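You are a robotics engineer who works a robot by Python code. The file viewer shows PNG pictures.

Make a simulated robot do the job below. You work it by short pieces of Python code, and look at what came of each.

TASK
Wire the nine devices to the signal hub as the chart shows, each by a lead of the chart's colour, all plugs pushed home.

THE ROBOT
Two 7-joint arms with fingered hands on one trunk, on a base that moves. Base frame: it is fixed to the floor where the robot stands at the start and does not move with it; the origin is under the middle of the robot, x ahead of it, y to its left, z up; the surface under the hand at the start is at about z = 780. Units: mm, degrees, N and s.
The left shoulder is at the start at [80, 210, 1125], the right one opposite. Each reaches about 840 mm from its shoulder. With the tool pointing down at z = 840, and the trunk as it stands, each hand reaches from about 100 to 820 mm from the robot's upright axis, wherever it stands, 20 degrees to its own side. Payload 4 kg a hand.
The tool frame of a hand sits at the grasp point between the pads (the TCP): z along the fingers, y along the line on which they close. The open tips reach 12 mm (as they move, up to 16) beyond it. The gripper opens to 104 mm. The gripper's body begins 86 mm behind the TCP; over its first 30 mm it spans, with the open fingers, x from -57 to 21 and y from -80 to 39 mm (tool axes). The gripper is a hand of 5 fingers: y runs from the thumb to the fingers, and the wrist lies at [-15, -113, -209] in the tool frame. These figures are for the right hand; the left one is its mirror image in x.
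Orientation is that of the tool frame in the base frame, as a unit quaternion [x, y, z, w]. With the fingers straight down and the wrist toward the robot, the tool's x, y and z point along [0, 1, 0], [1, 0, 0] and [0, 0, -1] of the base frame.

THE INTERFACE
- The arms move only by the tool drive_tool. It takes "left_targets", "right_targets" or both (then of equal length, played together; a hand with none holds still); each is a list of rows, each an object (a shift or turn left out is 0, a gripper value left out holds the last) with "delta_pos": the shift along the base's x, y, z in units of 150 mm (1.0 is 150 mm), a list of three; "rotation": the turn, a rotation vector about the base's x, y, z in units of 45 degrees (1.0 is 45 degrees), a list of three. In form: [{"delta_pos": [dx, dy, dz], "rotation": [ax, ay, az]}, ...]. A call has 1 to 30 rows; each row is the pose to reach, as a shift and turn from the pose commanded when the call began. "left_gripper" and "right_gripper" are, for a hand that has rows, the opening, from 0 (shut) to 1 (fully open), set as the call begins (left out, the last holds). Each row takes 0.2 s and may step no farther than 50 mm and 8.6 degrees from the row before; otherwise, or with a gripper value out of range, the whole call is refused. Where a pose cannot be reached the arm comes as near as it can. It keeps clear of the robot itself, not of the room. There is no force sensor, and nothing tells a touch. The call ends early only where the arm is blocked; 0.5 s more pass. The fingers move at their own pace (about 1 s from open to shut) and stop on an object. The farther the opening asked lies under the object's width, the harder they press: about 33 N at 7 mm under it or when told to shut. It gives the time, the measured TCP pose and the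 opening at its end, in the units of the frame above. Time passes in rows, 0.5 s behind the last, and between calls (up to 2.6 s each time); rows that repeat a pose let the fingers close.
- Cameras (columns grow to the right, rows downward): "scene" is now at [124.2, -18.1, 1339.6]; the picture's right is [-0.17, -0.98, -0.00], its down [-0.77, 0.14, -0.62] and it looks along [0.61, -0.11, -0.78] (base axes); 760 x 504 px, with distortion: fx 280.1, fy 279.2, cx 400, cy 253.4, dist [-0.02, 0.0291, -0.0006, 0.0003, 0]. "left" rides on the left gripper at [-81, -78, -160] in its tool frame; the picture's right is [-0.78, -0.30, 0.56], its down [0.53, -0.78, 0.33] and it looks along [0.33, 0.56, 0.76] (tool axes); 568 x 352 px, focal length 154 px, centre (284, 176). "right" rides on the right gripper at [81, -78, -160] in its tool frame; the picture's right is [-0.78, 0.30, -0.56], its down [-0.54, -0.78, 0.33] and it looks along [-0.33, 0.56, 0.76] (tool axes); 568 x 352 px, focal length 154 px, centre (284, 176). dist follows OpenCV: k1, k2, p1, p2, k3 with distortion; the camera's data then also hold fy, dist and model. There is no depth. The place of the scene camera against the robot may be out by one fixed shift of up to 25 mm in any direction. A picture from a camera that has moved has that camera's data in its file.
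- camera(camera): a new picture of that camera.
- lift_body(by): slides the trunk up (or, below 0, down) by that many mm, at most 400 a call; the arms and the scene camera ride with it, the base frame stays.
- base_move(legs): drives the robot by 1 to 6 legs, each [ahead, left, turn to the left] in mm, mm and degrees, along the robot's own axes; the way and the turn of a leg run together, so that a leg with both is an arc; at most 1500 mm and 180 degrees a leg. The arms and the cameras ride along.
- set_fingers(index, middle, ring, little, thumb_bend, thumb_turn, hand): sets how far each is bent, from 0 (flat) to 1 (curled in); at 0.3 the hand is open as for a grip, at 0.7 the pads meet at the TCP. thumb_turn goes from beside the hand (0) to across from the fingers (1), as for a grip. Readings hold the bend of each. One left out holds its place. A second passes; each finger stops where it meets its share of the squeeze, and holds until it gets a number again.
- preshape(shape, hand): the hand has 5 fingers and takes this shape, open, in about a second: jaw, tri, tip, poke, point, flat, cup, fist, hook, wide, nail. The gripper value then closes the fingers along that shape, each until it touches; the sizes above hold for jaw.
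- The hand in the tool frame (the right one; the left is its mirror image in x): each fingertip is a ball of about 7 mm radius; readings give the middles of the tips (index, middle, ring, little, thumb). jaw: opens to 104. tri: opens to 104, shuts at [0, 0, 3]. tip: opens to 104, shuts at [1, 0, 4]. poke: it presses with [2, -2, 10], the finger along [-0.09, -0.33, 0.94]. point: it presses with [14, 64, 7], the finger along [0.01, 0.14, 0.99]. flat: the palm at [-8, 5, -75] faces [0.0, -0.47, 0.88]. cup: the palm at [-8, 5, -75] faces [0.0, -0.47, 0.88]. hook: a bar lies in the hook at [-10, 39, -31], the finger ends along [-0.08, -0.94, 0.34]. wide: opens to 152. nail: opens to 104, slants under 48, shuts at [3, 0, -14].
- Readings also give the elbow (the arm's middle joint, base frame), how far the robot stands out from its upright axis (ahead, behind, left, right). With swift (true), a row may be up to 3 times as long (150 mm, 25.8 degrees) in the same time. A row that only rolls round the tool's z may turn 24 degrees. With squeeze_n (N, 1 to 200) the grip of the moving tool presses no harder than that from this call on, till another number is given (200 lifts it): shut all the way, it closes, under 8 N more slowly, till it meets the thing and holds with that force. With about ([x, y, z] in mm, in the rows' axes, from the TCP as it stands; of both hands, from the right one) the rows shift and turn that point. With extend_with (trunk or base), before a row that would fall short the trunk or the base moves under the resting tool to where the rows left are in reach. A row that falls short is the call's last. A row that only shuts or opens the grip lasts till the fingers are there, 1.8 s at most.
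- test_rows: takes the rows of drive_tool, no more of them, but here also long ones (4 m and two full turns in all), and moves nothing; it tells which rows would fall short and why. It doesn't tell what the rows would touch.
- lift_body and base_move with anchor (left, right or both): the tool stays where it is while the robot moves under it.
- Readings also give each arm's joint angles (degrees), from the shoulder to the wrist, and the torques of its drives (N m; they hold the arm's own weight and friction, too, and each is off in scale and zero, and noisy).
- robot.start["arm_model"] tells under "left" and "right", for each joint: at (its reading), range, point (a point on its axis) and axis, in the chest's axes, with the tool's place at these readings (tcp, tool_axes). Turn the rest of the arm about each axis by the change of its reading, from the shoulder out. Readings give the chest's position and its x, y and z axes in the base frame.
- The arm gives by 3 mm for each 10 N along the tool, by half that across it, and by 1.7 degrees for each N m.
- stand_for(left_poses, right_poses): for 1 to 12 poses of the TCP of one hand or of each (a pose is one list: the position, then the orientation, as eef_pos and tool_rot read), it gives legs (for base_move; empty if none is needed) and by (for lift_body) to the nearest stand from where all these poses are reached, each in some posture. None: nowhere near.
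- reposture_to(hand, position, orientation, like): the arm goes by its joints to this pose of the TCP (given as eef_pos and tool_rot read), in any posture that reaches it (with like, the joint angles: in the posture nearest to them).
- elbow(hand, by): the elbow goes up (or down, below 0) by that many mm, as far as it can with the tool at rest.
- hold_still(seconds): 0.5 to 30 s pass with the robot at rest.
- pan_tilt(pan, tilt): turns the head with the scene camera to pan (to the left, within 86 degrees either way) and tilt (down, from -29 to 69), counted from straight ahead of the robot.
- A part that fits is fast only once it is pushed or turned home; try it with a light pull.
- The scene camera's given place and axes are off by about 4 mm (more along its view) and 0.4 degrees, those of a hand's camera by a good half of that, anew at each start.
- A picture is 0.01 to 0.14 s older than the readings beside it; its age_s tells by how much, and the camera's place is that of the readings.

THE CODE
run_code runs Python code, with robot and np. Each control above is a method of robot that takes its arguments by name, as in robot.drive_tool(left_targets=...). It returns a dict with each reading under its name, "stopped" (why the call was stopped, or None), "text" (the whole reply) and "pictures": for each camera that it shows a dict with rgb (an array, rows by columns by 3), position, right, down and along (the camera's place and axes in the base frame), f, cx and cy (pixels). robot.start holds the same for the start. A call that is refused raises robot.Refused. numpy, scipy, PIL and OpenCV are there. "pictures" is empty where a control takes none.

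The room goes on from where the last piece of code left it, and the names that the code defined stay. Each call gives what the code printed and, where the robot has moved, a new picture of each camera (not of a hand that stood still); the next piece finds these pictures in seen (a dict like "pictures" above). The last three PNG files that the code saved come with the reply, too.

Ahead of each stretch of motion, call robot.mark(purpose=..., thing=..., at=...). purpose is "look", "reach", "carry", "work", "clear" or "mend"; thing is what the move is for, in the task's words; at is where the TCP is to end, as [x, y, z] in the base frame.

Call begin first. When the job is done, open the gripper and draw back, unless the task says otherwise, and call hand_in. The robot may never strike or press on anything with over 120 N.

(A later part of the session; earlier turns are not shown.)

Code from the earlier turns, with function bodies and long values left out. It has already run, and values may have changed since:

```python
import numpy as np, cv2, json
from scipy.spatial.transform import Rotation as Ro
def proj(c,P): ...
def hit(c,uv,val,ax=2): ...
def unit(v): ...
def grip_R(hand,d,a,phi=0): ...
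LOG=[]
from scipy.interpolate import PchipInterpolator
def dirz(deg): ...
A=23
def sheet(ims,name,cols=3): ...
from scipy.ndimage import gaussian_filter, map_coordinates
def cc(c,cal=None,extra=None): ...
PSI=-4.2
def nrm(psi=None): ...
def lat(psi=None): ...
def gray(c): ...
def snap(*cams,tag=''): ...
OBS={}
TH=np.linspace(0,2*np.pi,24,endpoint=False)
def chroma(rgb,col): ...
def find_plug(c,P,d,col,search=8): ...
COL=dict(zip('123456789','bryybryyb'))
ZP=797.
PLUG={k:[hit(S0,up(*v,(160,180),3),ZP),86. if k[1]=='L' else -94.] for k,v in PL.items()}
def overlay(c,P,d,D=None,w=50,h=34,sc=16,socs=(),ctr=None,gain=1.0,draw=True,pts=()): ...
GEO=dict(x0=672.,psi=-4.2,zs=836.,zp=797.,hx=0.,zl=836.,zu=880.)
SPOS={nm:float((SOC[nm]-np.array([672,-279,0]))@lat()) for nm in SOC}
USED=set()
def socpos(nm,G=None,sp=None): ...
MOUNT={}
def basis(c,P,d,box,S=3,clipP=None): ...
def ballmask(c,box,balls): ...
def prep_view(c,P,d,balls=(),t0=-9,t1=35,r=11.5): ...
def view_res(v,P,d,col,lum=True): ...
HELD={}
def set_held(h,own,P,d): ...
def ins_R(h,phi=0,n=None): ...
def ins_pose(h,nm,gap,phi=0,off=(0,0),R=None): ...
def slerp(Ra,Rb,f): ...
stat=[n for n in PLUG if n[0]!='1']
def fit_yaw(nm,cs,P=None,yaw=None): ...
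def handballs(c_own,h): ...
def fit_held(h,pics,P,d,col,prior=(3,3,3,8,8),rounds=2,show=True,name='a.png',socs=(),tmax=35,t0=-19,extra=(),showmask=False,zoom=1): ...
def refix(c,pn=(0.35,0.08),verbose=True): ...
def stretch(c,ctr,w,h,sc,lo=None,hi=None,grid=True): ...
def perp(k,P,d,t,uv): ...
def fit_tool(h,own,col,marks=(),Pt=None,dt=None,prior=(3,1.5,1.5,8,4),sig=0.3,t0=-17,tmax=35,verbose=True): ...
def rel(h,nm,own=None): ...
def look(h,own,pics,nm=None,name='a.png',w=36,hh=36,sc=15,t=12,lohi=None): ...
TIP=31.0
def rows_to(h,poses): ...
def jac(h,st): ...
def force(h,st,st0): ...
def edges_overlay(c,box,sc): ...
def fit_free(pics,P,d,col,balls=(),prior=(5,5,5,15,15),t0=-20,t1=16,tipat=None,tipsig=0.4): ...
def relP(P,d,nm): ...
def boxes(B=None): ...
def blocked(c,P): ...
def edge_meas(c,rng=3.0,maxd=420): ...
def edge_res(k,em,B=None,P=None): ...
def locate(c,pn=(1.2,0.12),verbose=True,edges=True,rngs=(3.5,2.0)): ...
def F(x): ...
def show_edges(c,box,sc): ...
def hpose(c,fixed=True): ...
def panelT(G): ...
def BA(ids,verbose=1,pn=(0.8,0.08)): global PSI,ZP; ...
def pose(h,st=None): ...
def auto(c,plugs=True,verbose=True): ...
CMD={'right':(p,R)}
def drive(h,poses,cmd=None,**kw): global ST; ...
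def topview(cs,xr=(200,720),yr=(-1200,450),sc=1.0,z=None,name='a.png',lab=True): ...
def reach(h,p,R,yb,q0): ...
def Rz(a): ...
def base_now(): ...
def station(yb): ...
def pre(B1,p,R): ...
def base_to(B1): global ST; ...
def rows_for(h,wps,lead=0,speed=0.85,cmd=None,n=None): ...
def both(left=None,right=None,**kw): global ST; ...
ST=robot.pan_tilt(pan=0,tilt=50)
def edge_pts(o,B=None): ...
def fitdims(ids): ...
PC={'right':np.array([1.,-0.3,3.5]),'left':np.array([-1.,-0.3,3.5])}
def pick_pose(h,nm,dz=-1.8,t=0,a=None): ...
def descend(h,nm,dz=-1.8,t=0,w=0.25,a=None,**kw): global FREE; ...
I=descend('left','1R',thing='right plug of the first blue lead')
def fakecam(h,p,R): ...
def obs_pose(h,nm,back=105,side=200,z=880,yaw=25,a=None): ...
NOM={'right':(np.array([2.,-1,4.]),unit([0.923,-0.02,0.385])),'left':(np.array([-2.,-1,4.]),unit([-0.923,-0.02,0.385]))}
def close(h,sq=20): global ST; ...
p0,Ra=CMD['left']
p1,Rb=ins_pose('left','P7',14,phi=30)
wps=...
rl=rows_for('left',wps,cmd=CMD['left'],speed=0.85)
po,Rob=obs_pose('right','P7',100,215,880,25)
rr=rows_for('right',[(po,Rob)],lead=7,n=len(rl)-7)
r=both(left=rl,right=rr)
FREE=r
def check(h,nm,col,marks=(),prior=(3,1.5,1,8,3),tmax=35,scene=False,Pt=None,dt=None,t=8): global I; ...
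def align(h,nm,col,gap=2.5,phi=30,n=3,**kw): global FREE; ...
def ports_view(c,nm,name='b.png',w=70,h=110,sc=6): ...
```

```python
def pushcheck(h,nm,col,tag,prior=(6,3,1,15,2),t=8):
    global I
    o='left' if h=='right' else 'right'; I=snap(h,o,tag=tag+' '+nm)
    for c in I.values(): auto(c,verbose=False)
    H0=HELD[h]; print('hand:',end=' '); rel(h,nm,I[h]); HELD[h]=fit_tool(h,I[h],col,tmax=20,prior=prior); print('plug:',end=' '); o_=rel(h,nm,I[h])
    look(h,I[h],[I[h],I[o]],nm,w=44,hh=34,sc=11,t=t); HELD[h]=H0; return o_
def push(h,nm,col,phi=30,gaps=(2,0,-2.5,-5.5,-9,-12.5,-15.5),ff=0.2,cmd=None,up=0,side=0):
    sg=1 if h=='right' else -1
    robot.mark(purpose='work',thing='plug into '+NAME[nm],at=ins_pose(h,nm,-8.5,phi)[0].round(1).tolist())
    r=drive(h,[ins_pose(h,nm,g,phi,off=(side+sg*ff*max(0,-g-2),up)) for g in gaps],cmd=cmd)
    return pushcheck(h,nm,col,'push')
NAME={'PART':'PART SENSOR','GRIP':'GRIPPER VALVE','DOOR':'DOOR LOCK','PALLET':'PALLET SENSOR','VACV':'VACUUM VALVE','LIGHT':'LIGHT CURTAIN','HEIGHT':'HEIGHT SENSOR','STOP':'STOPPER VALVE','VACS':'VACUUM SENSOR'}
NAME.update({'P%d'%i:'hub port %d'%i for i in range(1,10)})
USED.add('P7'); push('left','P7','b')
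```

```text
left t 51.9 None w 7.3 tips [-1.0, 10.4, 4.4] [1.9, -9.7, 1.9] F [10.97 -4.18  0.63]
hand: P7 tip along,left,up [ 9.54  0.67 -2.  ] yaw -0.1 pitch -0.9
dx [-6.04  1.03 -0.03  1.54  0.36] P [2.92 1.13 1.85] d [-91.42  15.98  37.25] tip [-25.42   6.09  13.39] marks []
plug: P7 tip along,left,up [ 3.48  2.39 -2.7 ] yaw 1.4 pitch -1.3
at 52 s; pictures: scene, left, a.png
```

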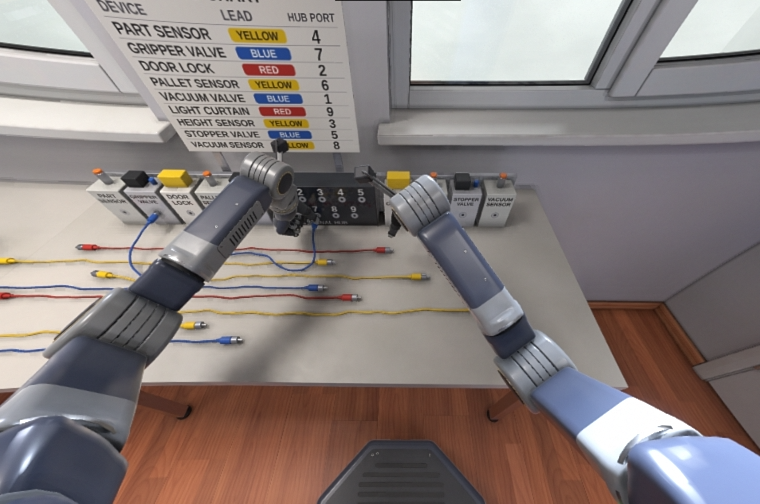

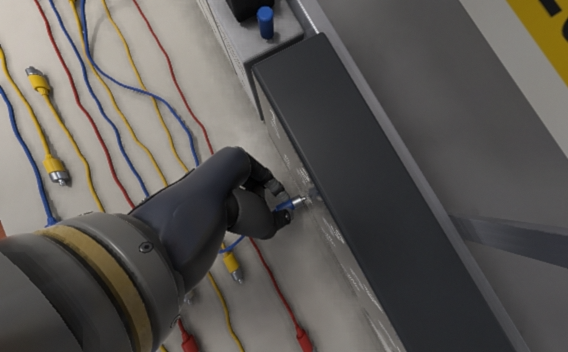

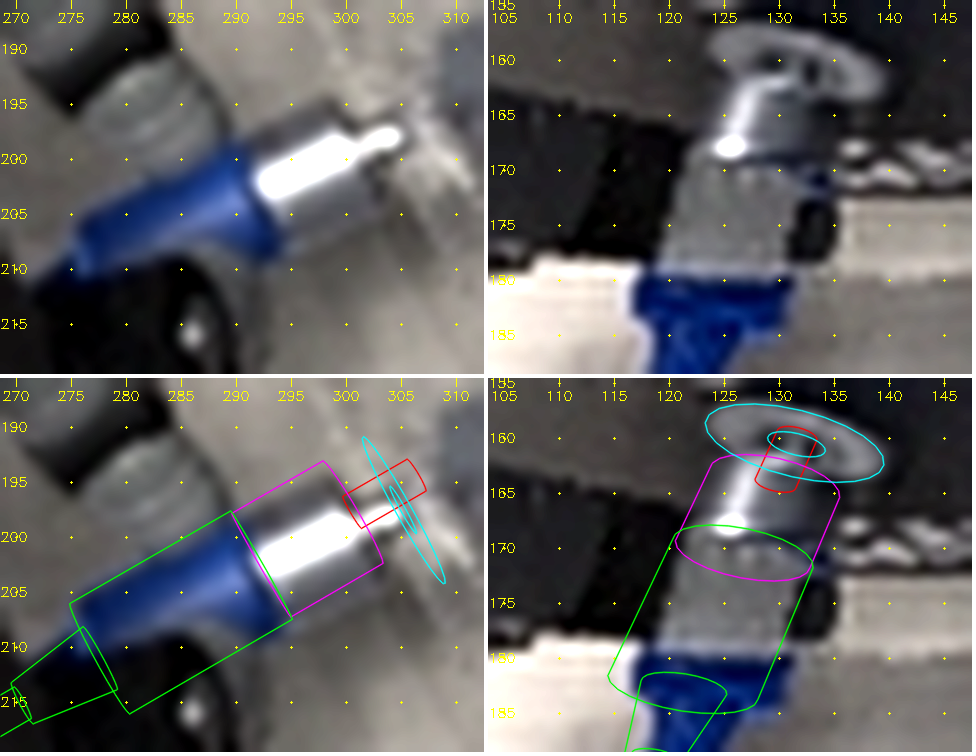

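```python
DEEP={'right':(np.array([3.2,-0.5,-0.8]),unit([0.92,0,0.39])),'left':(np.array([-3.2,-0.5,-0.8]),unit([-0.92,0,0.39]))}
h='left'; nm='P7'
r=drive(h,[ins_pose(h,nm,-7,30,off=(-1,0))],cmd=CMD[h])
S_=socpos(nm); dq=unit(nrm()+[0,0,0.08]); Pq=S_-(TIP-3.2)*dq
HELD[h]=DEEP[h]; Rg=ins_R(h,30); pg=Pq-Rg@HELD[h][0]; pc,Rc=CMD[h]
r=drive(h,[(pc,Rc),(pc+(pg-pc)*.5,slerp(Rc,Rg,.5)),(pg,Rg)],cmd=CMD[h],left_gripper=0.23)
def hang(h,nm,col,P,d,scene=True):
    global I,FREE
    o='left' if h=='right' else 'right'; I=snap(h,o,'scene',tag='hang '+nm); FREE=ST
    for c in I.values(): auto(c,verbose=False)
    p,R=hpose(I[h]); sg=1 if h=='right' else -1
    balls=[(p+R@np.array([sg*x,y,z]),r) for x,y,z,r in[(1,19,4,8.),(3,23,-8,9),(1,-19,3,8.7),(2,-22,-6,10),(2,-27,-16,11),(2,-31,-28,13),(0,-36,-42,17),(-2,-38,-55,21),(-3,-36,-70,21),(-10,5,-30,11)]]
    P,d=fit_free([I[h],I[o]],P,d,col,balls=balls,tipat=socpos(nm),prior=(3,3,3,6,6)); relP(P,d,nm); print('in tool',R.T@(P-p),R.T@d)
    sheet([overlay(cc(I[c]),P,d,w=w,h=w,sc=sc,gain=1.4,socs=[socpos(nm)]) for c,w,sc in((h,46,10),(o,46,10),('scene',26,18))],'a.png',3); return P,d
Pq,dq=hang(h,nm,'b',Pq,dq)
```

```text
left t 52.6 None w 7.3 tips [-1.0, 10.4, 4.4] [-1.3, -10.0, 3.4] F [ 1.23 -1.6   0.72]
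left t 54.5 None w 23.8 tips [-0.1, 19.0, 3.7] [-0.6, -20.3, 3.1] F [-0.5  -0.13  0.08]
P7 tip along,left,up [3.81 0.95 1.79] body [-26.97  -2.13  -0.2 ] yaw 5.7 pitch 3.7
in tool [-3.84 -1.76 -1.18] [-0.96  0.06  0.29]
at 55 s; pictures: scene, left, a.png
```

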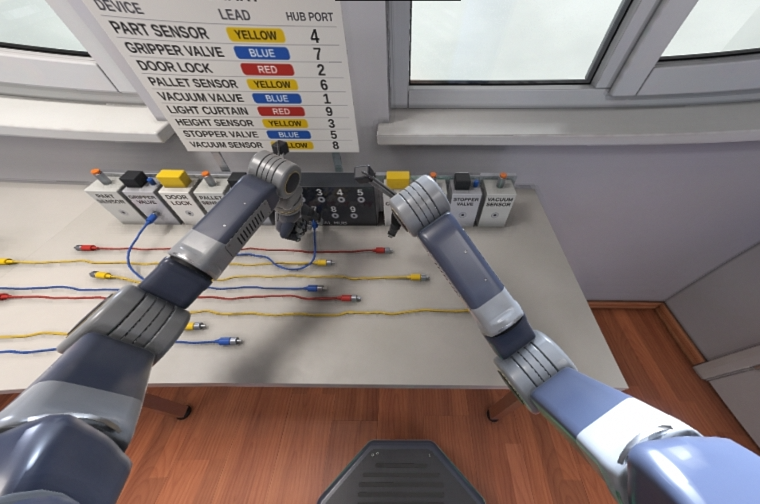

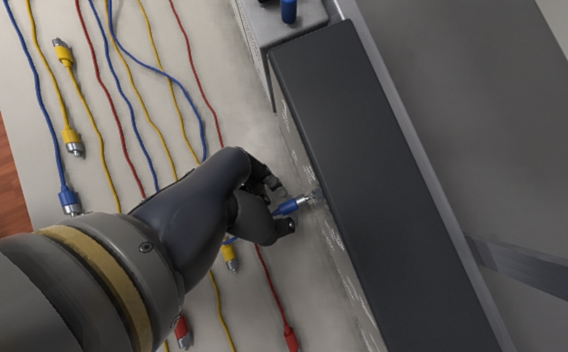

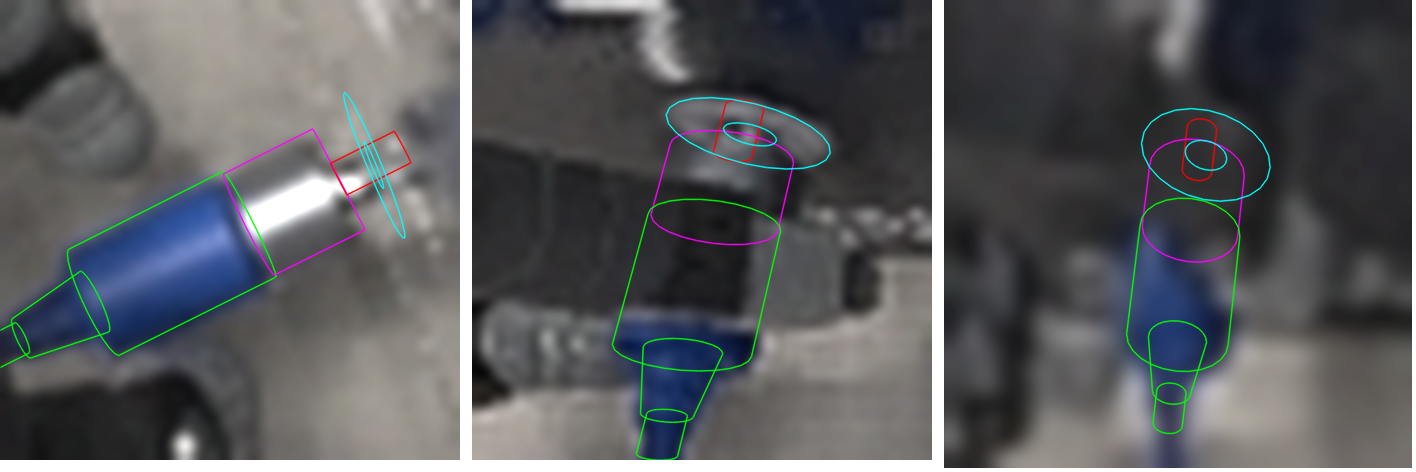

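```python
DEEP={'right':(np.array([3.2,0.3,-0.8]),unit([0.92,0,0.39])),'left':(np.array([-3.2,0.3,-0.8]),unit([-0.92,0,0.39]))}
def home(h,nm,col,Pq,phi=30,gaps=(-4.5,-8,-11.5,-15,-18),ff=0.18,sq=22):
    p,R=pose(h); Pt=R.T@(Pq-p); Pt[1]=DEEP[h][0][1]; HELD[h]=(Pt,DEEP[h][1]); CMD[h]=(p,R)
    drive(h,[CMD[h]],cmd=CMD[h],**{h+'_gripper':0.0,'squeeze_n':sq})
    return push(h,nm,col,phi,gaps,ff,cmd=CMD[h])
home('left','P7','b',Pq)
```

```text
left t 56.0 None w 8.8 tips [-0.6, 7.2, 3.2] [-0.2, -14.7, 1.9] F [ 0.3  -0.14  1.48]
left t 57.5 None w 8.2 tips [-1.4, 8.3, 3.4] [1.7, -13.9, 1.8] F [10.09 -2.35  3.48]
hand: P7 tip along,left,up [11.75  0.68 -2.51] yaw -0.1 pitch -0.6
dx [-2.88 -0.71 -0.15  4.23  0.52] P [-1.13 -0.41 -2.17] d [-92.17   7.38  38.09] tip [-29.7    1.88   9.64] marks []
plug: P7 tip along,left,up [ 8.78  2.12 -3.15] yaw 3.8 pitch -2.3
at 58 s; pictures: scene, left, a.png
```

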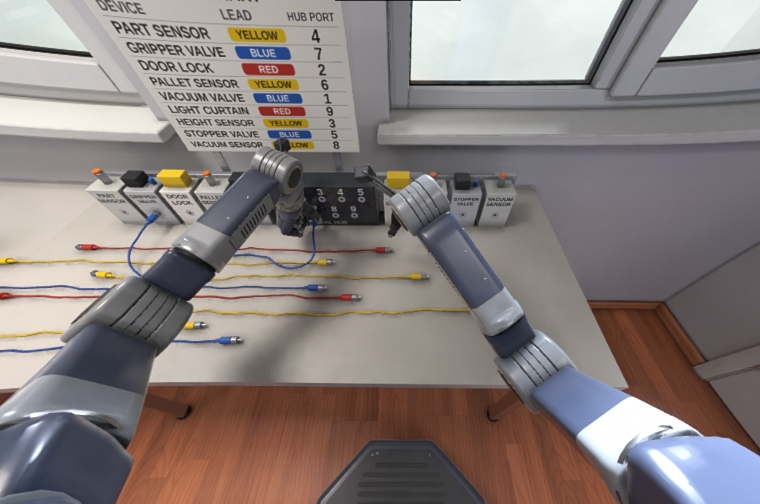

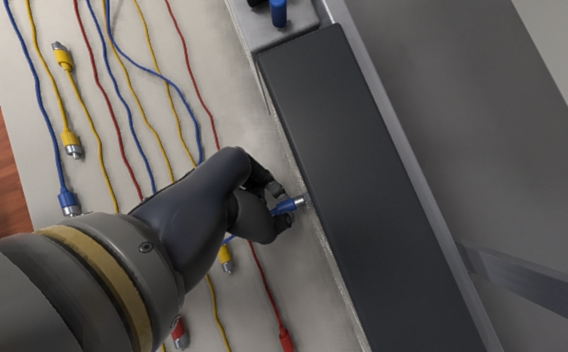

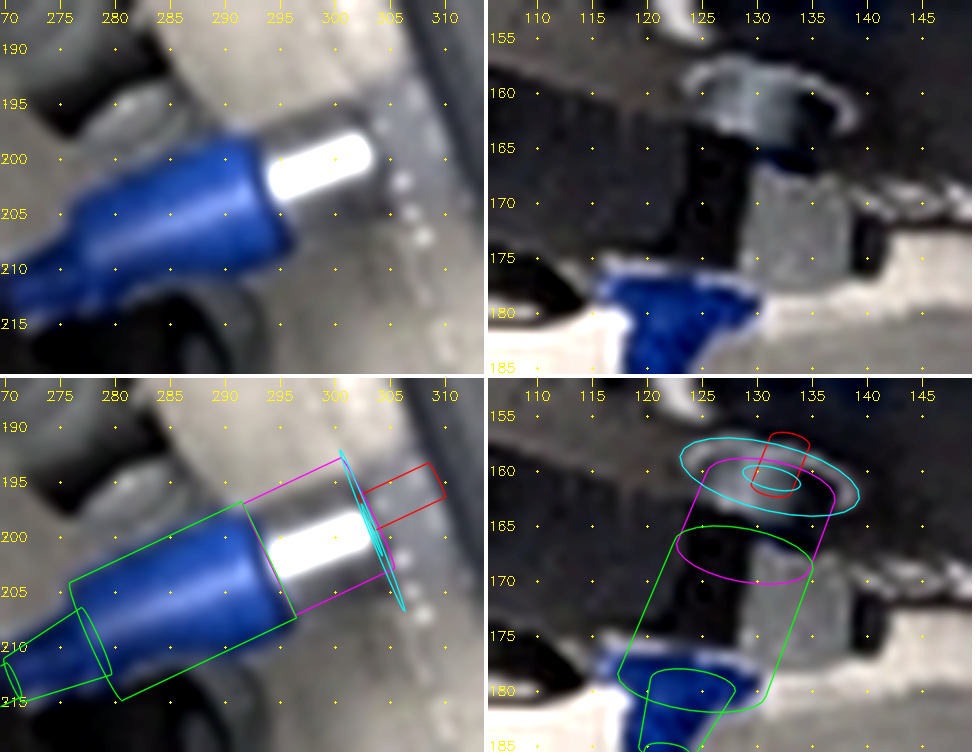

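```python
def pull(h,nm,col,phi=30,g=-5.5):
    sg=1 if h=='right' else -1
    drive(h,[ins_pose(h,nm,gg,phi,off=(sg*o,0)) for gg,o in((-12,1.5),(-8,0.7),(g,0.3))],cmd=CMD[h])
    return pushcheck(h,nm,col,'pull')
pull('left','P7','b')
I.update(snap('scene')); auto(I['scene'],verbose=False); topview([I['scene']],yr=(-1150,150))
import shutil; shutil.copy('a.png','c.png'); look('left',I['left'],[I['left'],I['right']],'P7',w=44,hh=34,sc=11,t=8)
```

```text
left t 58.3 None w 8.3 tips [-1.0, 6.8, 3.8] [-0.8, -15.2, 1.7] F [-4.44 -0.17  1.2 ]
hand: P7 tip along,left,up [ 8.27 -0.15 -1.08] yaw -0.1 pitch 0.3
dx [ 0.36 -1.44 -0.25  5.18  0.19] P [-4.07 -1.14 -0.81] d [-91.82   9.04  38.56] tip [-32.54   1.66  11.14] marks []
plug: P7 tip along,left,up [ 8.51  0.96 -1.88] yaw 4.5 pitch -2.1
at 58 s; pictures: scene, left, c.png, a.png
```

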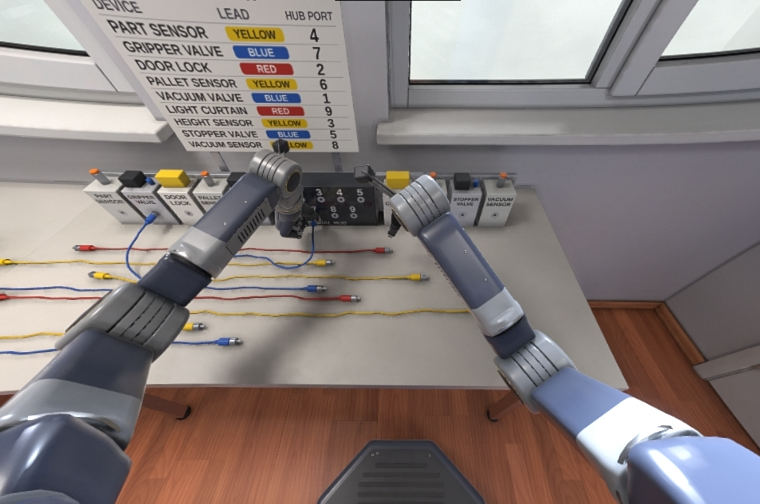

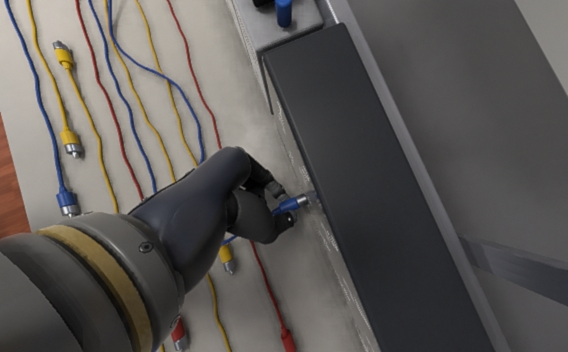

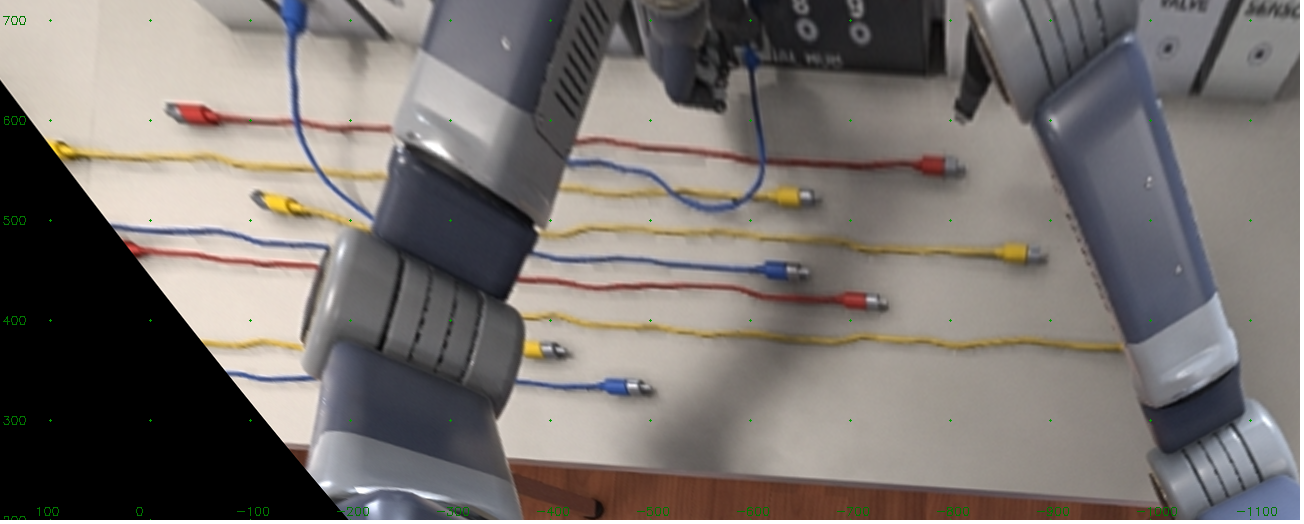

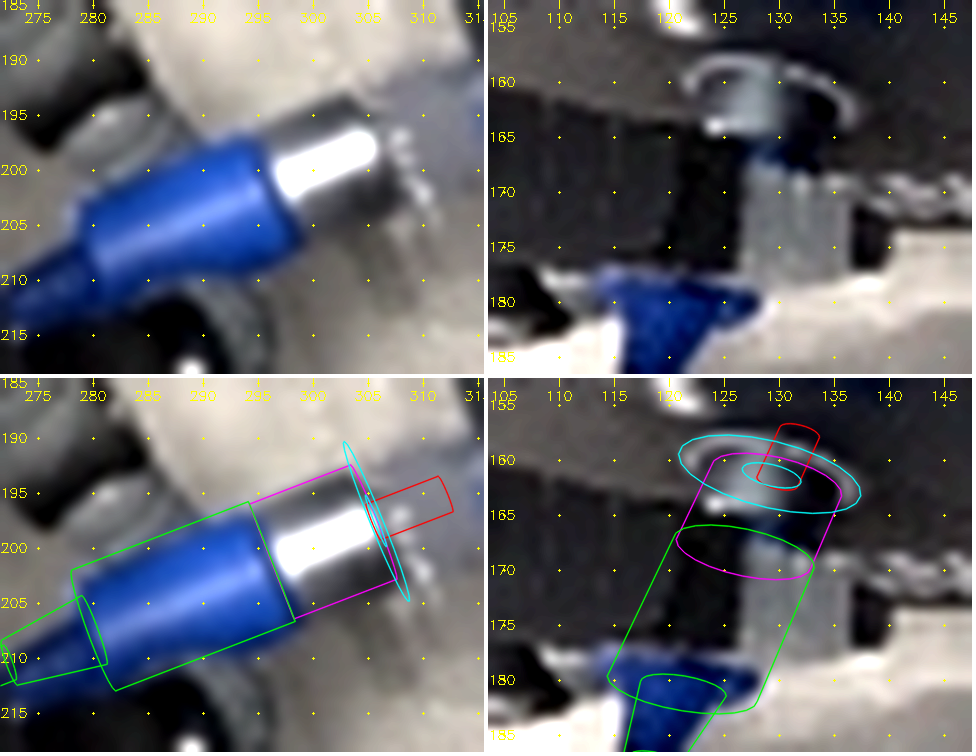

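```python
def dense(p0,R0_,wps,N=400,slow=(1.5,2.0)):
    ps=np.array([p0]+[w[0] for w in wps],float); Rs=[R0_]+[w[1] for w in wps]
    rv=np.array([Ro.from_matrix(R@R0_.T).as_rotvec() for R in Rs])
    seg=[max(np.linalg.norm(ps[i+1]-ps[i])/45,np.degrees(Ro.from_matrix(Rs[i+1]@Rs[i].T).magnitude())/8,1e-3) for i in range(len(ps)-1)]
    t=np.r_[0,np.cumsum(seg)]; tt=np.linspace(0,t[-1],N)
    if len(ps)==2: P=ps[0]+np.outer(tt/t[-1],ps[1]-ps[0]); V=np.outer(tt/t[-1],rv[1])
    else: P=PchipInterpolator(t,ps)(tt); V=PchipInterpolator(t,rv)(tt)
    rr=Ro.from_rotvec(V); dl=np.linalg.norm(np.diff(P,axis=0),axis=1); L=np.cumsum(dl)
    k=1+(slow[0]*np.exp(-(L/25)**2)+slow[1]*np.exp(-((L[-1]-L)/30)**2) if len(ps)>2 else 0)
    c=np.maximum(dl/45*k,np.degrees((rr[1:]*rr[:-1].inv()).magnitude())/8)+1e-9
    return P,V,np.r_[0,np.cumsum(c)]
def update_plug(nm,cs,search=6,P=None,yaw=None):
    if P is None: P,yaw=PLUG[nm]
    P=np.array([P[0],P[1],ZP]); k=cc(cs[0]); f=find_plug(k,P,dirz(yaw),COL[nm[0]],search); Q=hit(k,f['uv'],ZP)
    for _ in range(2): Q,yaw,q=fit_yaw(nm,cs,Q,yaw)
    print(nm,Q,round(yaw,1),'q',round(q,3),'moved',(Q-PLUG[nm][0])[:2])
    if np.linalg.norm(Q-PLUG[nm][0])>1.5:
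        for k_ in [k_ for k_ in OBS if k_[1]==nm]: OBS.pop(k_)
    PLUG[nm]=[Q,float(yaw)]
def leave(h):
    pc,Rc=CMD[h]; sg=1 if h=='right' else -1; upv=-(Rc@np.array([-0.39*sg,0,0.92])); return pc,Rc,upv
def at_plug(h,nm,r,show=True):
    global I
    o='left' if h=='right' else 'right'; I=snap(h,o,'scene',tag='at '+nm)
    if nm in stat: stat.remove(nm)
    for c in I.values(): auto(c,verbose=False)
    p,R=pose(h); P,yaw=PLUG[nm]; q=p+R@PC[h]-P; d=dirz(yaw); print('pinch-plug along,side,up',np.array([q@d,q@np.cross([0,0,1.],d),q[2]]),'tips',r[h+'_fingertips'][0],r[h+'_fingertips'][4],'tq',r[h+'_joint torques'])
    ft=[p+R@np.array(r[h+'_fingertips'][i]) for i in(0,4)]
    sheet([overlay(cc(I[c]),P,dirz(yaw),w=60,h=50,sc=7,pts=ft,gain=1.4) for c in(h,o)],'a.png',2)
def leave_to_pick(h,nm,other=None,thing='',zmid=885,dz=-2.0,t=0,w=0.26,olead=0):
    pc,Rc,upv=leave(h); pg,Rg=pick_pose(h,nm,dz,t); p2=pc+upv*48-nrm()*22; p3=pg+[0,0,55]; pm=(p2+p3)/2-nrm()*15; pm[2]=max(zmid,pm[2])
    rows=rows_for(h,[(pc+upv*25-nrm()*3,Rc),(p2,slerp(Rc,Rg,.08)),(pm,slerp(Rc,Rg,.55)),(p3,slerp(Rc,Rg,.98)),(pg+[0,0,25],Rg),(pg,Rg)],lead=1,cmd=CMD[h],speed=0.95); a={h:rows,h+'_gripper':w}
    if other is not None: o='left' if h=='right' else 'right'; a[o]=rows_for(o,other,lead=olead,speed=0.7)
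    robot.mark(purpose='reach',thing=thing,at=pg.round(1).tolist())
    r=both(**a); CMD[h]=(pg,Rg); at_plug(h,nm,r)
stat.remove('4L'); update_plug('2R',[I['right'],I['scene']],3)
leave_to_pick('left','2R',other=[obs_pose('right','LIGHT',100,215,880,25)],thing='right plug of the first red lead')
```

```text
2R [ 552.58 -782.5   789.29] -93.9 q 0.059 moved [-0.12  0.22]
rows 20 t 63.3 None left [553.5, -779.2, 791.4] w 26.3 q [ 35.  59. -83.  80.  45. -50.  54.] el [ 246. -448.  967.] right [528.4, -1038.6, 880.8] w 27.2 q [ 21.  35. -22.  96.  12. -86.  40.] el [  159. -1090.   869.]
pinch-plug along,side,up [-2.32 -2.75 -0.05] tips [-0.9, 18.1, 2.9] [-0.6, -20.3, 3.6] tq [-0.93, 7.61, 3.78, 2.98, -0.57, 0.2, -0.27]
at 63 s; pictures: scene, right, left, a.png
```

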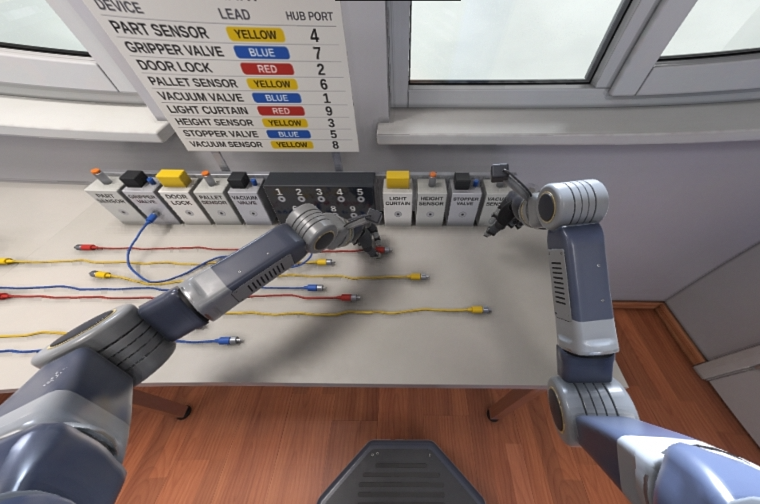

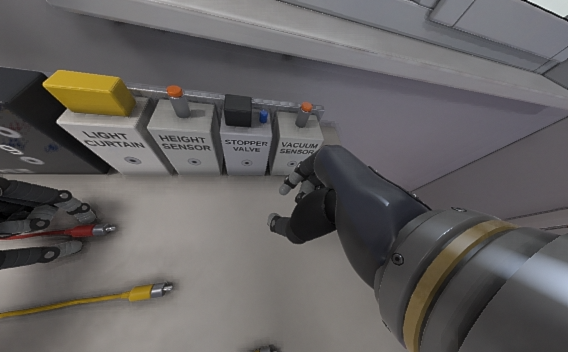

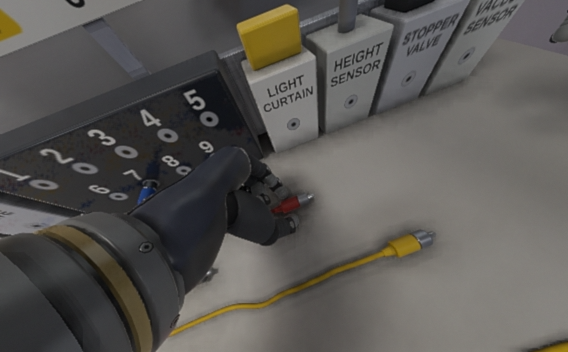

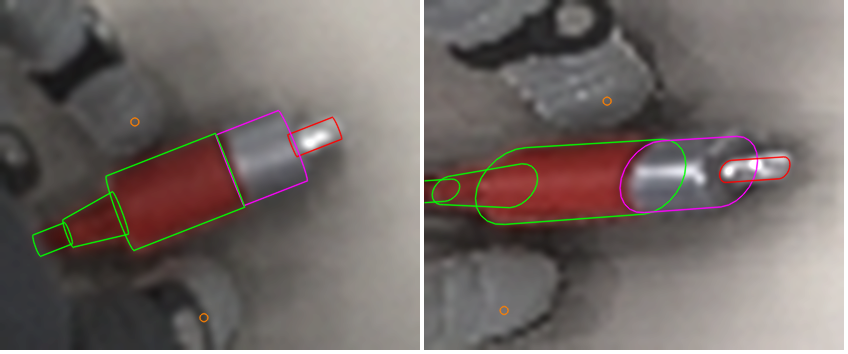

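```python
PC['left']=np.array([-1.,0.5,3.5]); NOM['left']=(np.array([-2.,0.7,4.2]),unit([-0.92,0.08,0.385]))
def carry(h,pl,nm,via=None,other=None,phi=30,gap=13,thing='',olead=4,z=860,shift=0.):
    global FREE
    p0,Ra=CMD[h]; p,R=pose(h); P,yaw=PLUG[pl]; sh=float(np.clip((P-(p+R@PC[h]))@dirz(yaw),-5,5)); HELD[h]=(NOM[h][0]+NOM[h][1]*sh,NOM[h][1])
    p1,Rb=ins_pose(h,nm,gap,phi); pe=p1-nrm()*22+[0,0,4]
    if via is None: pm=(p0+pe)/2-nrm()*12; pm[2]=max(z,pe[2]); via=[(pm,0.5)]
    wps=[(p0+[0,0,22],Ra)]+[(np.array(v,float),slerp(Ra,Rb,f)) for v,f in via]+[(pe,Rb),(p1,Rb)]
    rows=rows_for(h,wps,lead=1,cmd=CMD[h],speed=0.92); a={h:rows,h+'_gripper':0.0,'squeeze_n':20}; o='left' if h=='right' else 'right'
    if other is not None: a[o]=rows_for(o,other,lead=olead,n=len(rows)-olead)
    t=robot.test_rows(**{k+'_targets':(a[k]) for k in('left','right') if k in a})['text']
    if not t.startswith('every row'): print(t); return
    robot.mark(purpose='carry',thing=thing or 'plug to '+NAME[nm],at=p1.round(1).tolist())
    r=both(**a); FREE=r; check(h,nm,COL[pl[0]])
carry('left','2R','LIGHT',thing='red plug to the LIGHT CURTAIN socket')
```

```text
rows 19 t 68.5 None left [591.9, -825.7, 831.0] w 7.4 q [  3.  64. -59.  60.  30. -91. 142.] el [ 307. -584.  982.]
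fix [ 1.58 -1.1  -0.97 -0.04  0.15 -0.05] [-1.75  0.77 -0.29  0.07  0.07 -0.06] tips [-1.0, 11.2, 4.6] [-1.7, -11.4, 2.9] w 7.4
dx [-0.52  0.15 -0.17 -1.45 -0.16] P [-3.57  0.99  5.04] d [-92.     5.46  38.8 ] tip [-32.09   2.68  17.07] marks []
LIGHT tip along,left,up [-13.21   0.58   0.66] yaw -1.5 pitch 0.5
obs px [131.66 160.46] per mm: along [ 0.24 -0.53] left [-0.79 -0.01] up [-0.41 -0.39]
at 69 s; pictures: scene, left, a.png
```

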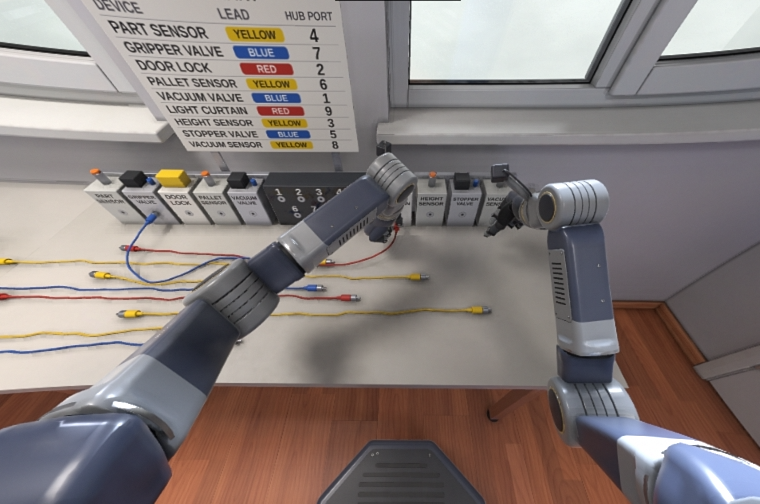

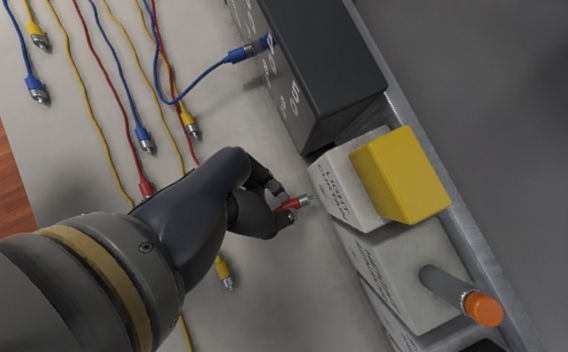

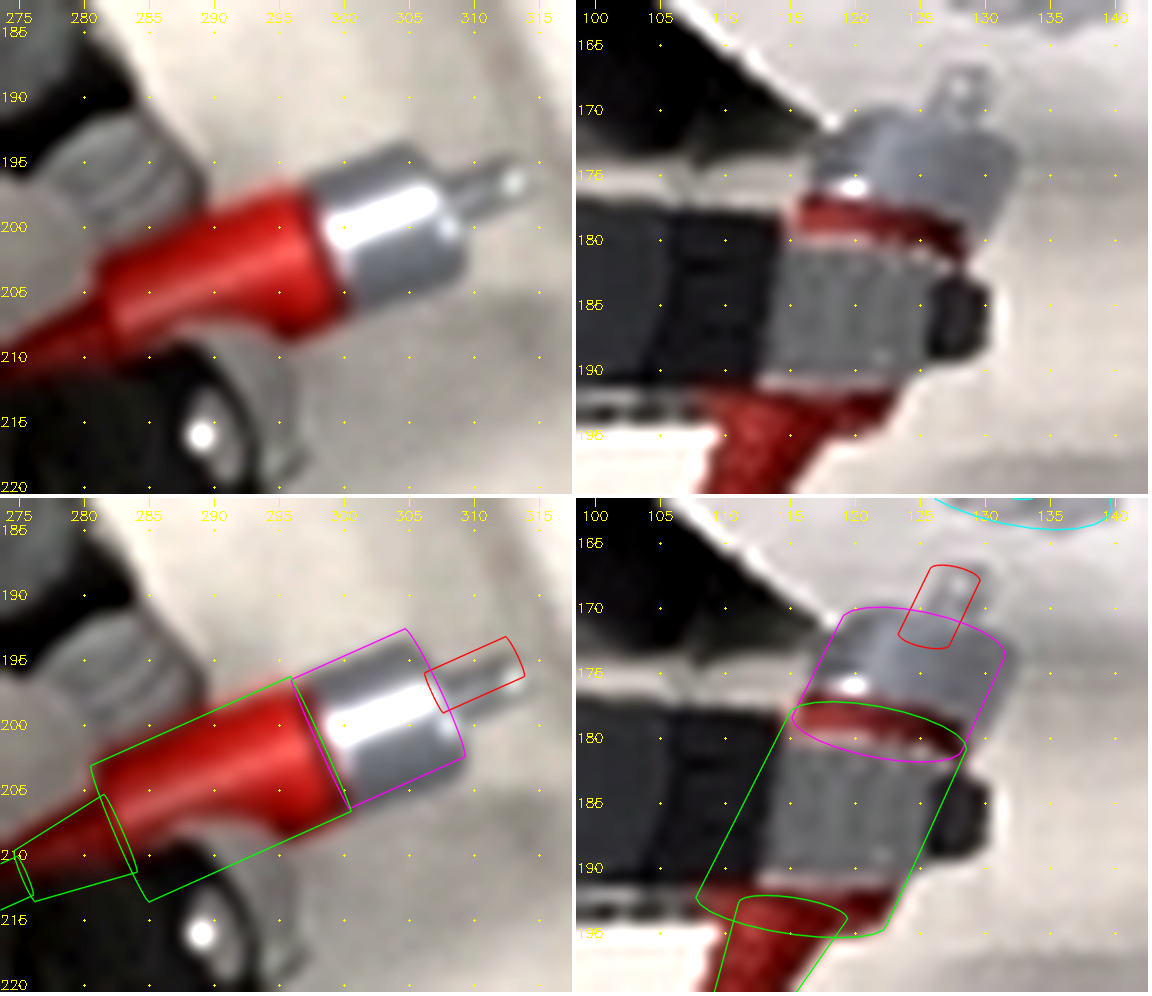

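```python
from scipy.optimize import minimize
from scipy.ndimage import spline_filter
def outline(k,P,d):
    """sample points on the plug's outline with outward directions: (points, normals in 3D, kind, weight)"""
    o=k['position']; side=unit(np.cross(d,o-P)); top=np.cross(side,d); S=[]
    for t in np.arange(-8,9.1,2):
        for sg in(-1,1): S.append((P+t*d+sg*7.0*side,sg*side,0,0.6))
    for t in np.arange(12.5,21.1,1.4):
        for sg in(-1,1): S.append((P+t*d+sg*6.6*side,sg*side,1,1.0))
    for t in np.arange(24.5,29.1,1.1):
        for sg in(-1,1): S.append((P+t*d+sg*2.2*side,sg*side,1,1.0))
    for t in np.arange(-18,-12.1,2):
        for sg in(-1,1): S.append((P+t*d+sg*(4+(t+10.5)*0.14)*side,sg*side,0,0.4))
    for y in(-5.5,-4.5,4.5,5.5): S.append((P+22.3*d+y*side,d,1,0.7))
    S.append((P+30.8*d,d,1,1.0))
    for y in np.arange(-5,5.1,2): S.append((P+10.5*d+y*side+np.sqrt(49-y*y)*top,d,2,0.8))
    return np.array([x[0] for x in S]),np.array([x[1] for x in S]),np.array([x[2] for x in S]),np.array([x[3] for x in S])
def edge_score(k,P,d,IM,w):
    X,N,K,W=outline(k,P,d); uv=proj(k,X); n=proj(k,X+N*0.3)-uv; n/=np.linalg.norm(n,axis=1)[:,None]
    f=lambda im,s_:map_coordinates(im,[uv[:,1]+n[:,1]*s_,uv[:,0]+n[:,0]*s_],order=3,prefilter=False)
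    gl=(f(IM[0],.6)-f(IM[0],-.6)); gc=-(f(IM[1],.8)-f(IM[1],-.8))
    sc=np.where(K==1,np.tanh(gl/0.35),np.where(K==0,0.6*np.tanh(gl/0.5)+0.6*np.tanh(gc/0.25),1.2*np.tanh(gc/0.3)))
    return (sc*W*w).sum()
def fit_tool(h,own,col,marks=(),Pt=None,dt=None,prior=(3,1.5,1.0,8,2.5),sig=0.3,t0=-17,tmax=35,verbose=True,balls=None):
    Pt=HELD[h][0] if Pt is None else np.array(Pt,float); dt=unit(HELD[h][1] if dt is None else dt); p,R=hpose(own); k=cc(own)
    a=unit(np.array([0,1.,0])-dt*dt[1]); b=np.cross(dt,a); balls=handballs(own,h) if balls is None else balls
    un=lambda x:(Pt+dt*x[0]+a*x[1]+b*x[2],unit(dt+a*np.tan(np.radians(x[3]))+b*np.tan(np.radians(x[4]))))
    G=gray(own); IM=(spline_filter(np.log(G+20)),spline_filter(chroma(own['rgb'],col)/(gaussian_filter(own['rgb'].max(2).astype(float),1.0)+25)))
    MK=[(hpose(o),cc(c),t,uv) for o,c,t,uv in marks]; X=outline(k,p+R@Pt,R@dt)[0]; w=((X-p-R@Pt)@(R@dt)<tmax).astype(float); D=(X-k['position'])/np.linalg.norm(X-k['position'],axis=1)[:,None]
    for Q,r in balls: w*=np.linalg.norm(np.cross(D,Q-k['position']),axis=1)>r
    pr=np.array(prior,float)
    def cost(x):
        P,d=un(x); return -edge_score(k,p+R@P,R@d,IM,w)+0.25*((x/pr)**2).sum()+0.5*sum((perp(kk,pp+RR@P,RR@d,t,uv)/sig)**2 for (pp,RR),kk,t,uv in MK)
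    cand=sorted([(cost(np.array([u,v,0,y,0.])),u,v,y) for u in np.arange(-1.5,1.6,.5)*pr[0] for v in(-2,-1,0,1,2) for y in np.arange(-12,12.1,3)])[:3]; best=None
    for _,u,v,y in cand:
        x0=np.array([u,v,0,y,0.]); r=minimize(cost,x0,method='Nelder-Mead',options=dict(initial_simplex=np.r_[[x0],x0+np.diag([.6,.5,.4,1.5,1])],xatol=.02,fatol=.003,maxfev=500))
        if best is None or r.fun<best.fun: best=r
    x=best.x; P,d=un(x)
    if verbose: print('dx',x,'P',P,'d',d*100,'tip',P+TIP*d,'score',round(-best.fun,1),'marks',np.array([perp(kk,pp+RR@P,RR@d,t,uv) for (pp,RR),kk,t,uv in MK]))
    return P,d
tests=[(c,('b' if c['id']<I['left']['id'] else 'r')) for c in LOG if c['tag'].startswith('pre') and ((c['cam']=='right' and 'GRIP' in c['tag']) or (c['cam']=='left' and 'GRIP' not in c['tag']))]
ims=[]
for c,col in tests:
    P,d=fit_tool(c['cam'],c,col,Pt=NOM[c['cam']][0],dt=NOM[c['cam']][1]); p,R=hpose(c); ims.append(overlay(cc(c),p+R@P,R@d,w=44,h=30,sc=13,gain=1.3,ctr=proj(cc(c),p+R@(P+12*d))[0]))
sheet(ims,'a.png',3)
```

```text
dx [ 0.39  0.74 -0.34 -1.89 -1.68] P [ 2.51 -0.27  3.84] d [93.25 -5.29 35.72] tip [31.41 -1.91 14.92] score 21.5 marks []
dx [ 0.33  0.02 -0.27 -1.1  -1.12] P [ 2.41 -0.99  3.88] d [92.96 -3.93 36.65] tip [31.23 -2.2  15.24] score 23.4 marks []
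dx [ 0.38 -0.08 -0.21 -1.05 -1.29] P [ 2.43 -1.09  3.95] d [93.07 -3.82 36.39] tip [31.28 -2.27 15.23] score 21.6 marks []
dx [1.12 0.28 0.49 1.21 2.45] P [-3.2   1.07  4.17] d [-93.35  10.09  34.42] tip [-32.14   4.2   14.84] score 18.5 marks []
dx [0.97 0.63 0.39 0.49 2.  ] P [-3.    1.41  4.2 ] d [-93.18   8.84  35.21] tip [-31.89   4.15  15.11] score 18.6 marks []
dx [ 2.13 -0.08  0.37 -5.56  0.85] P [-4.1   0.79  4.68] d [-92.79  -1.7   37.23] tip [-32.87   0.26  16.22] score 20.1 marks []
at 69 s; pictures: a.png
```

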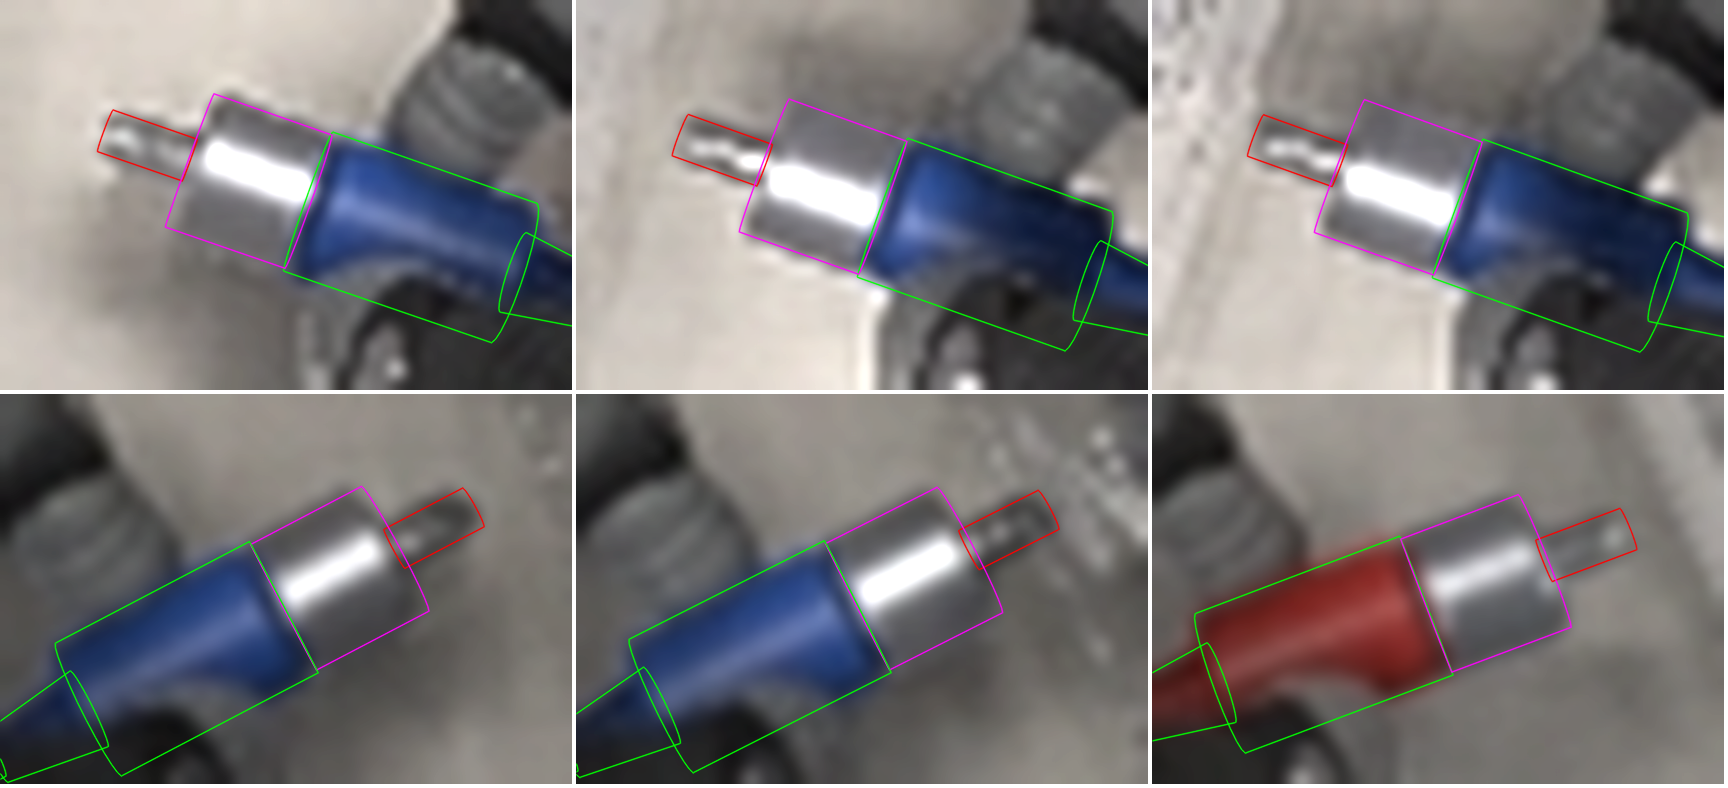

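```python
def check(h,nm,col,prior=(3,1.5,0.5,8,1.2),tmax=35,scene=False,t=12,marks=(),new=True):
    global I
    o='left' if h=='right' else 'right'
    if new:
        I=snap(h,o,'scene',tag='pre '+nm)
        for c in I.values(): auto(c,verbose=False)
        print('fix',I[h]['fix'][:3],I[o]['fix'][:3],'tips',ST[h+'_fingertips'][0],ST[h+'_fingertips'][4],'w',ST[h+'_width'])
    if marks: prior=(3,1.5,1.2,8,3)
    HELD[h]=fit_tool(h,I[h],col,prior=prior,tmax=tmax,marks=[(I[h],I[o],tt,uv) for tt,uv in marks]); rel(h,nm,I[h])
    look(h,I[h],[I[h],I[o]]+([I['scene']] if scene else []),nm,w=44,hh=36,sc=12,t=t)
    k=cc(I[o]); T=socpos(nm); u=proj(k,T)[0]; print('obs px',u,'per mm: along',proj(k,T+nrm())[0]-u,'left',proj(k,T+lat())[0]-u,'up',proj(k,T+[0,0,1])[0]-u)
HELD['left']=NOM['left']; check('left','LIGHT','r',new=False)
```

```text
dx [ 2.12  0.03  0.1  -5.28  0.23] P [-3.99  0.9   4.92] d [-92.4   -1.22  38.23] tip [-32.63   0.52  16.77] score 20.1 marks []
LIGHT tip along,left,up [-13.01  -1.08   2.16] yaw -4.6 pitch 2.8
obs px [131.66 160.46] per mm: along [ 0.24 -0.53] left [-0.79 -0.01] up [-0.41 -0.39]
at 69 s; pictures: a.png
```

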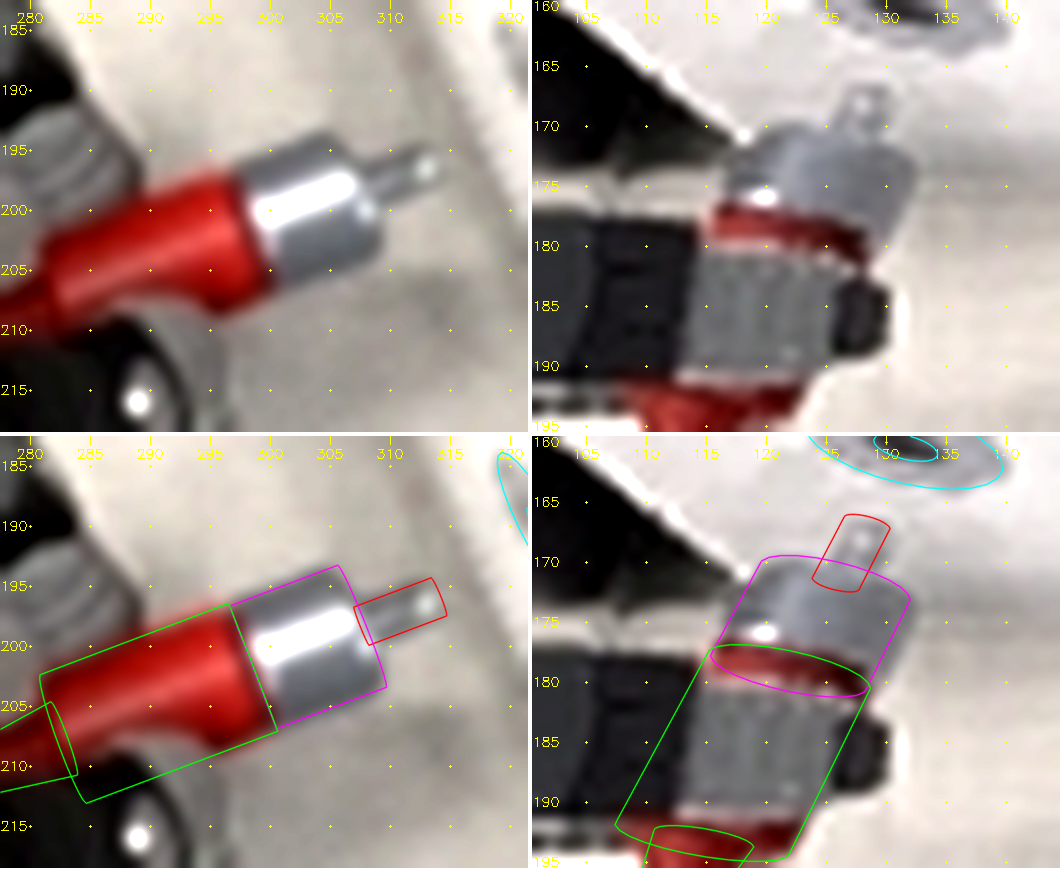

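```python
def enter(h,nm,col,marks=(),phi=30,g1=-7.5,ff=0.12,off=(0,0)):
    o='left' if h=='right' else 'right'
    if marks: HELD[h]=fit_tool(h,I[h],col,prior=(3,1.5,1.2,8,3),marks=[(I[h],I[o],tt,uv) for tt,uv in marks])
    g0=-rel(h,nm,I[h])[0]; p0,R0_=pose(h); sg=1 if h=='right' else -1; P=lambda g:ins_pose(h,nm,g,phi,off=(off[0]+sg*ff*max(0,-g-2),off[1]))
    ps=[]
    if g0>5: pa,Ra=P(max(g0*0.55,4)); ps+=[((p0+pa)/2,slerp(R0_,Ra,.5)),(pa,Ra)]
    ps+=[P(g) for g in(min(3,g0),1,-1.5,-4.5,g1)]; USED.add(nm)
    robot.mark(purpose='work',thing='plug into '+NAME[nm],at=ins_pose(h,nm,-8.5,phi)[0].round(1).tolist())
    drive(h,ps); return pushcheck(h,nm,col,'enter',t=14)
def pushcheck(h,nm,col,tag,prior=(4,2,0.5,10,1.2),t=8):
    global I
    o='left' if h=='right' else 'right'; I=snap(h,o,tag=tag+' '+nm)
    for c in I.values(): auto(c,verbose=False)
    H0=HELD[h]; print('hand:',end=' '); rel(h,nm,I[h]); HELD[h]=fit_tool(h,I[h],col,tmax=22.5 if tag=='enter' else 21,prior=prior); print('plug:',end=' '); o_=rel(h,nm,I[h])
    look(h,I[h],[I[h],I[o]],nm,w=44,hh=32,sc=10,t=t); HELD[h]=H0; return o_
e=enter('left','LIGHT','r',marks=[(28.5,(128.3,168.3)),(17,(124.4,175)),(-8,(115.3,192.5))])
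```

```text
dx [ 0.03  0.16 -0.27  0.15 -0.71] P [-3.92  1.06  5.18] d [-91.92  -0.96  39.37] tip [-32.41   0.76  17.39] score 20.5 marks [ 0.15 -0.15  0.04]
LIGHT tip along,left,up [-12.96  -1.2    1.48] yaw -4.8 pitch 2.1
left t 70.4 None w 8.7 tips [-4.3, 10.8, 3.5] [-1.2, -11.3, 3.0] F [ 5.09 -0.99  2.97]
hand: LIGHT tip along,left,up [ 4.28  0.3  -1.63] yaw 0.0 pitch -0.5
dx [-1.59  0.56  0.06 -2.3   0.15] P [-2.49  1.63  4.51] d [-91.91  -4.98  39.08] tip [-30.98   0.08  16.62] score 13.4 marks []
plug: LIGHT tip along,left,up [ 2.67 -0.22 -1.15] yaw -1.9 pitch 0.8
at 71 s; pictures: scene, left, a.png
```

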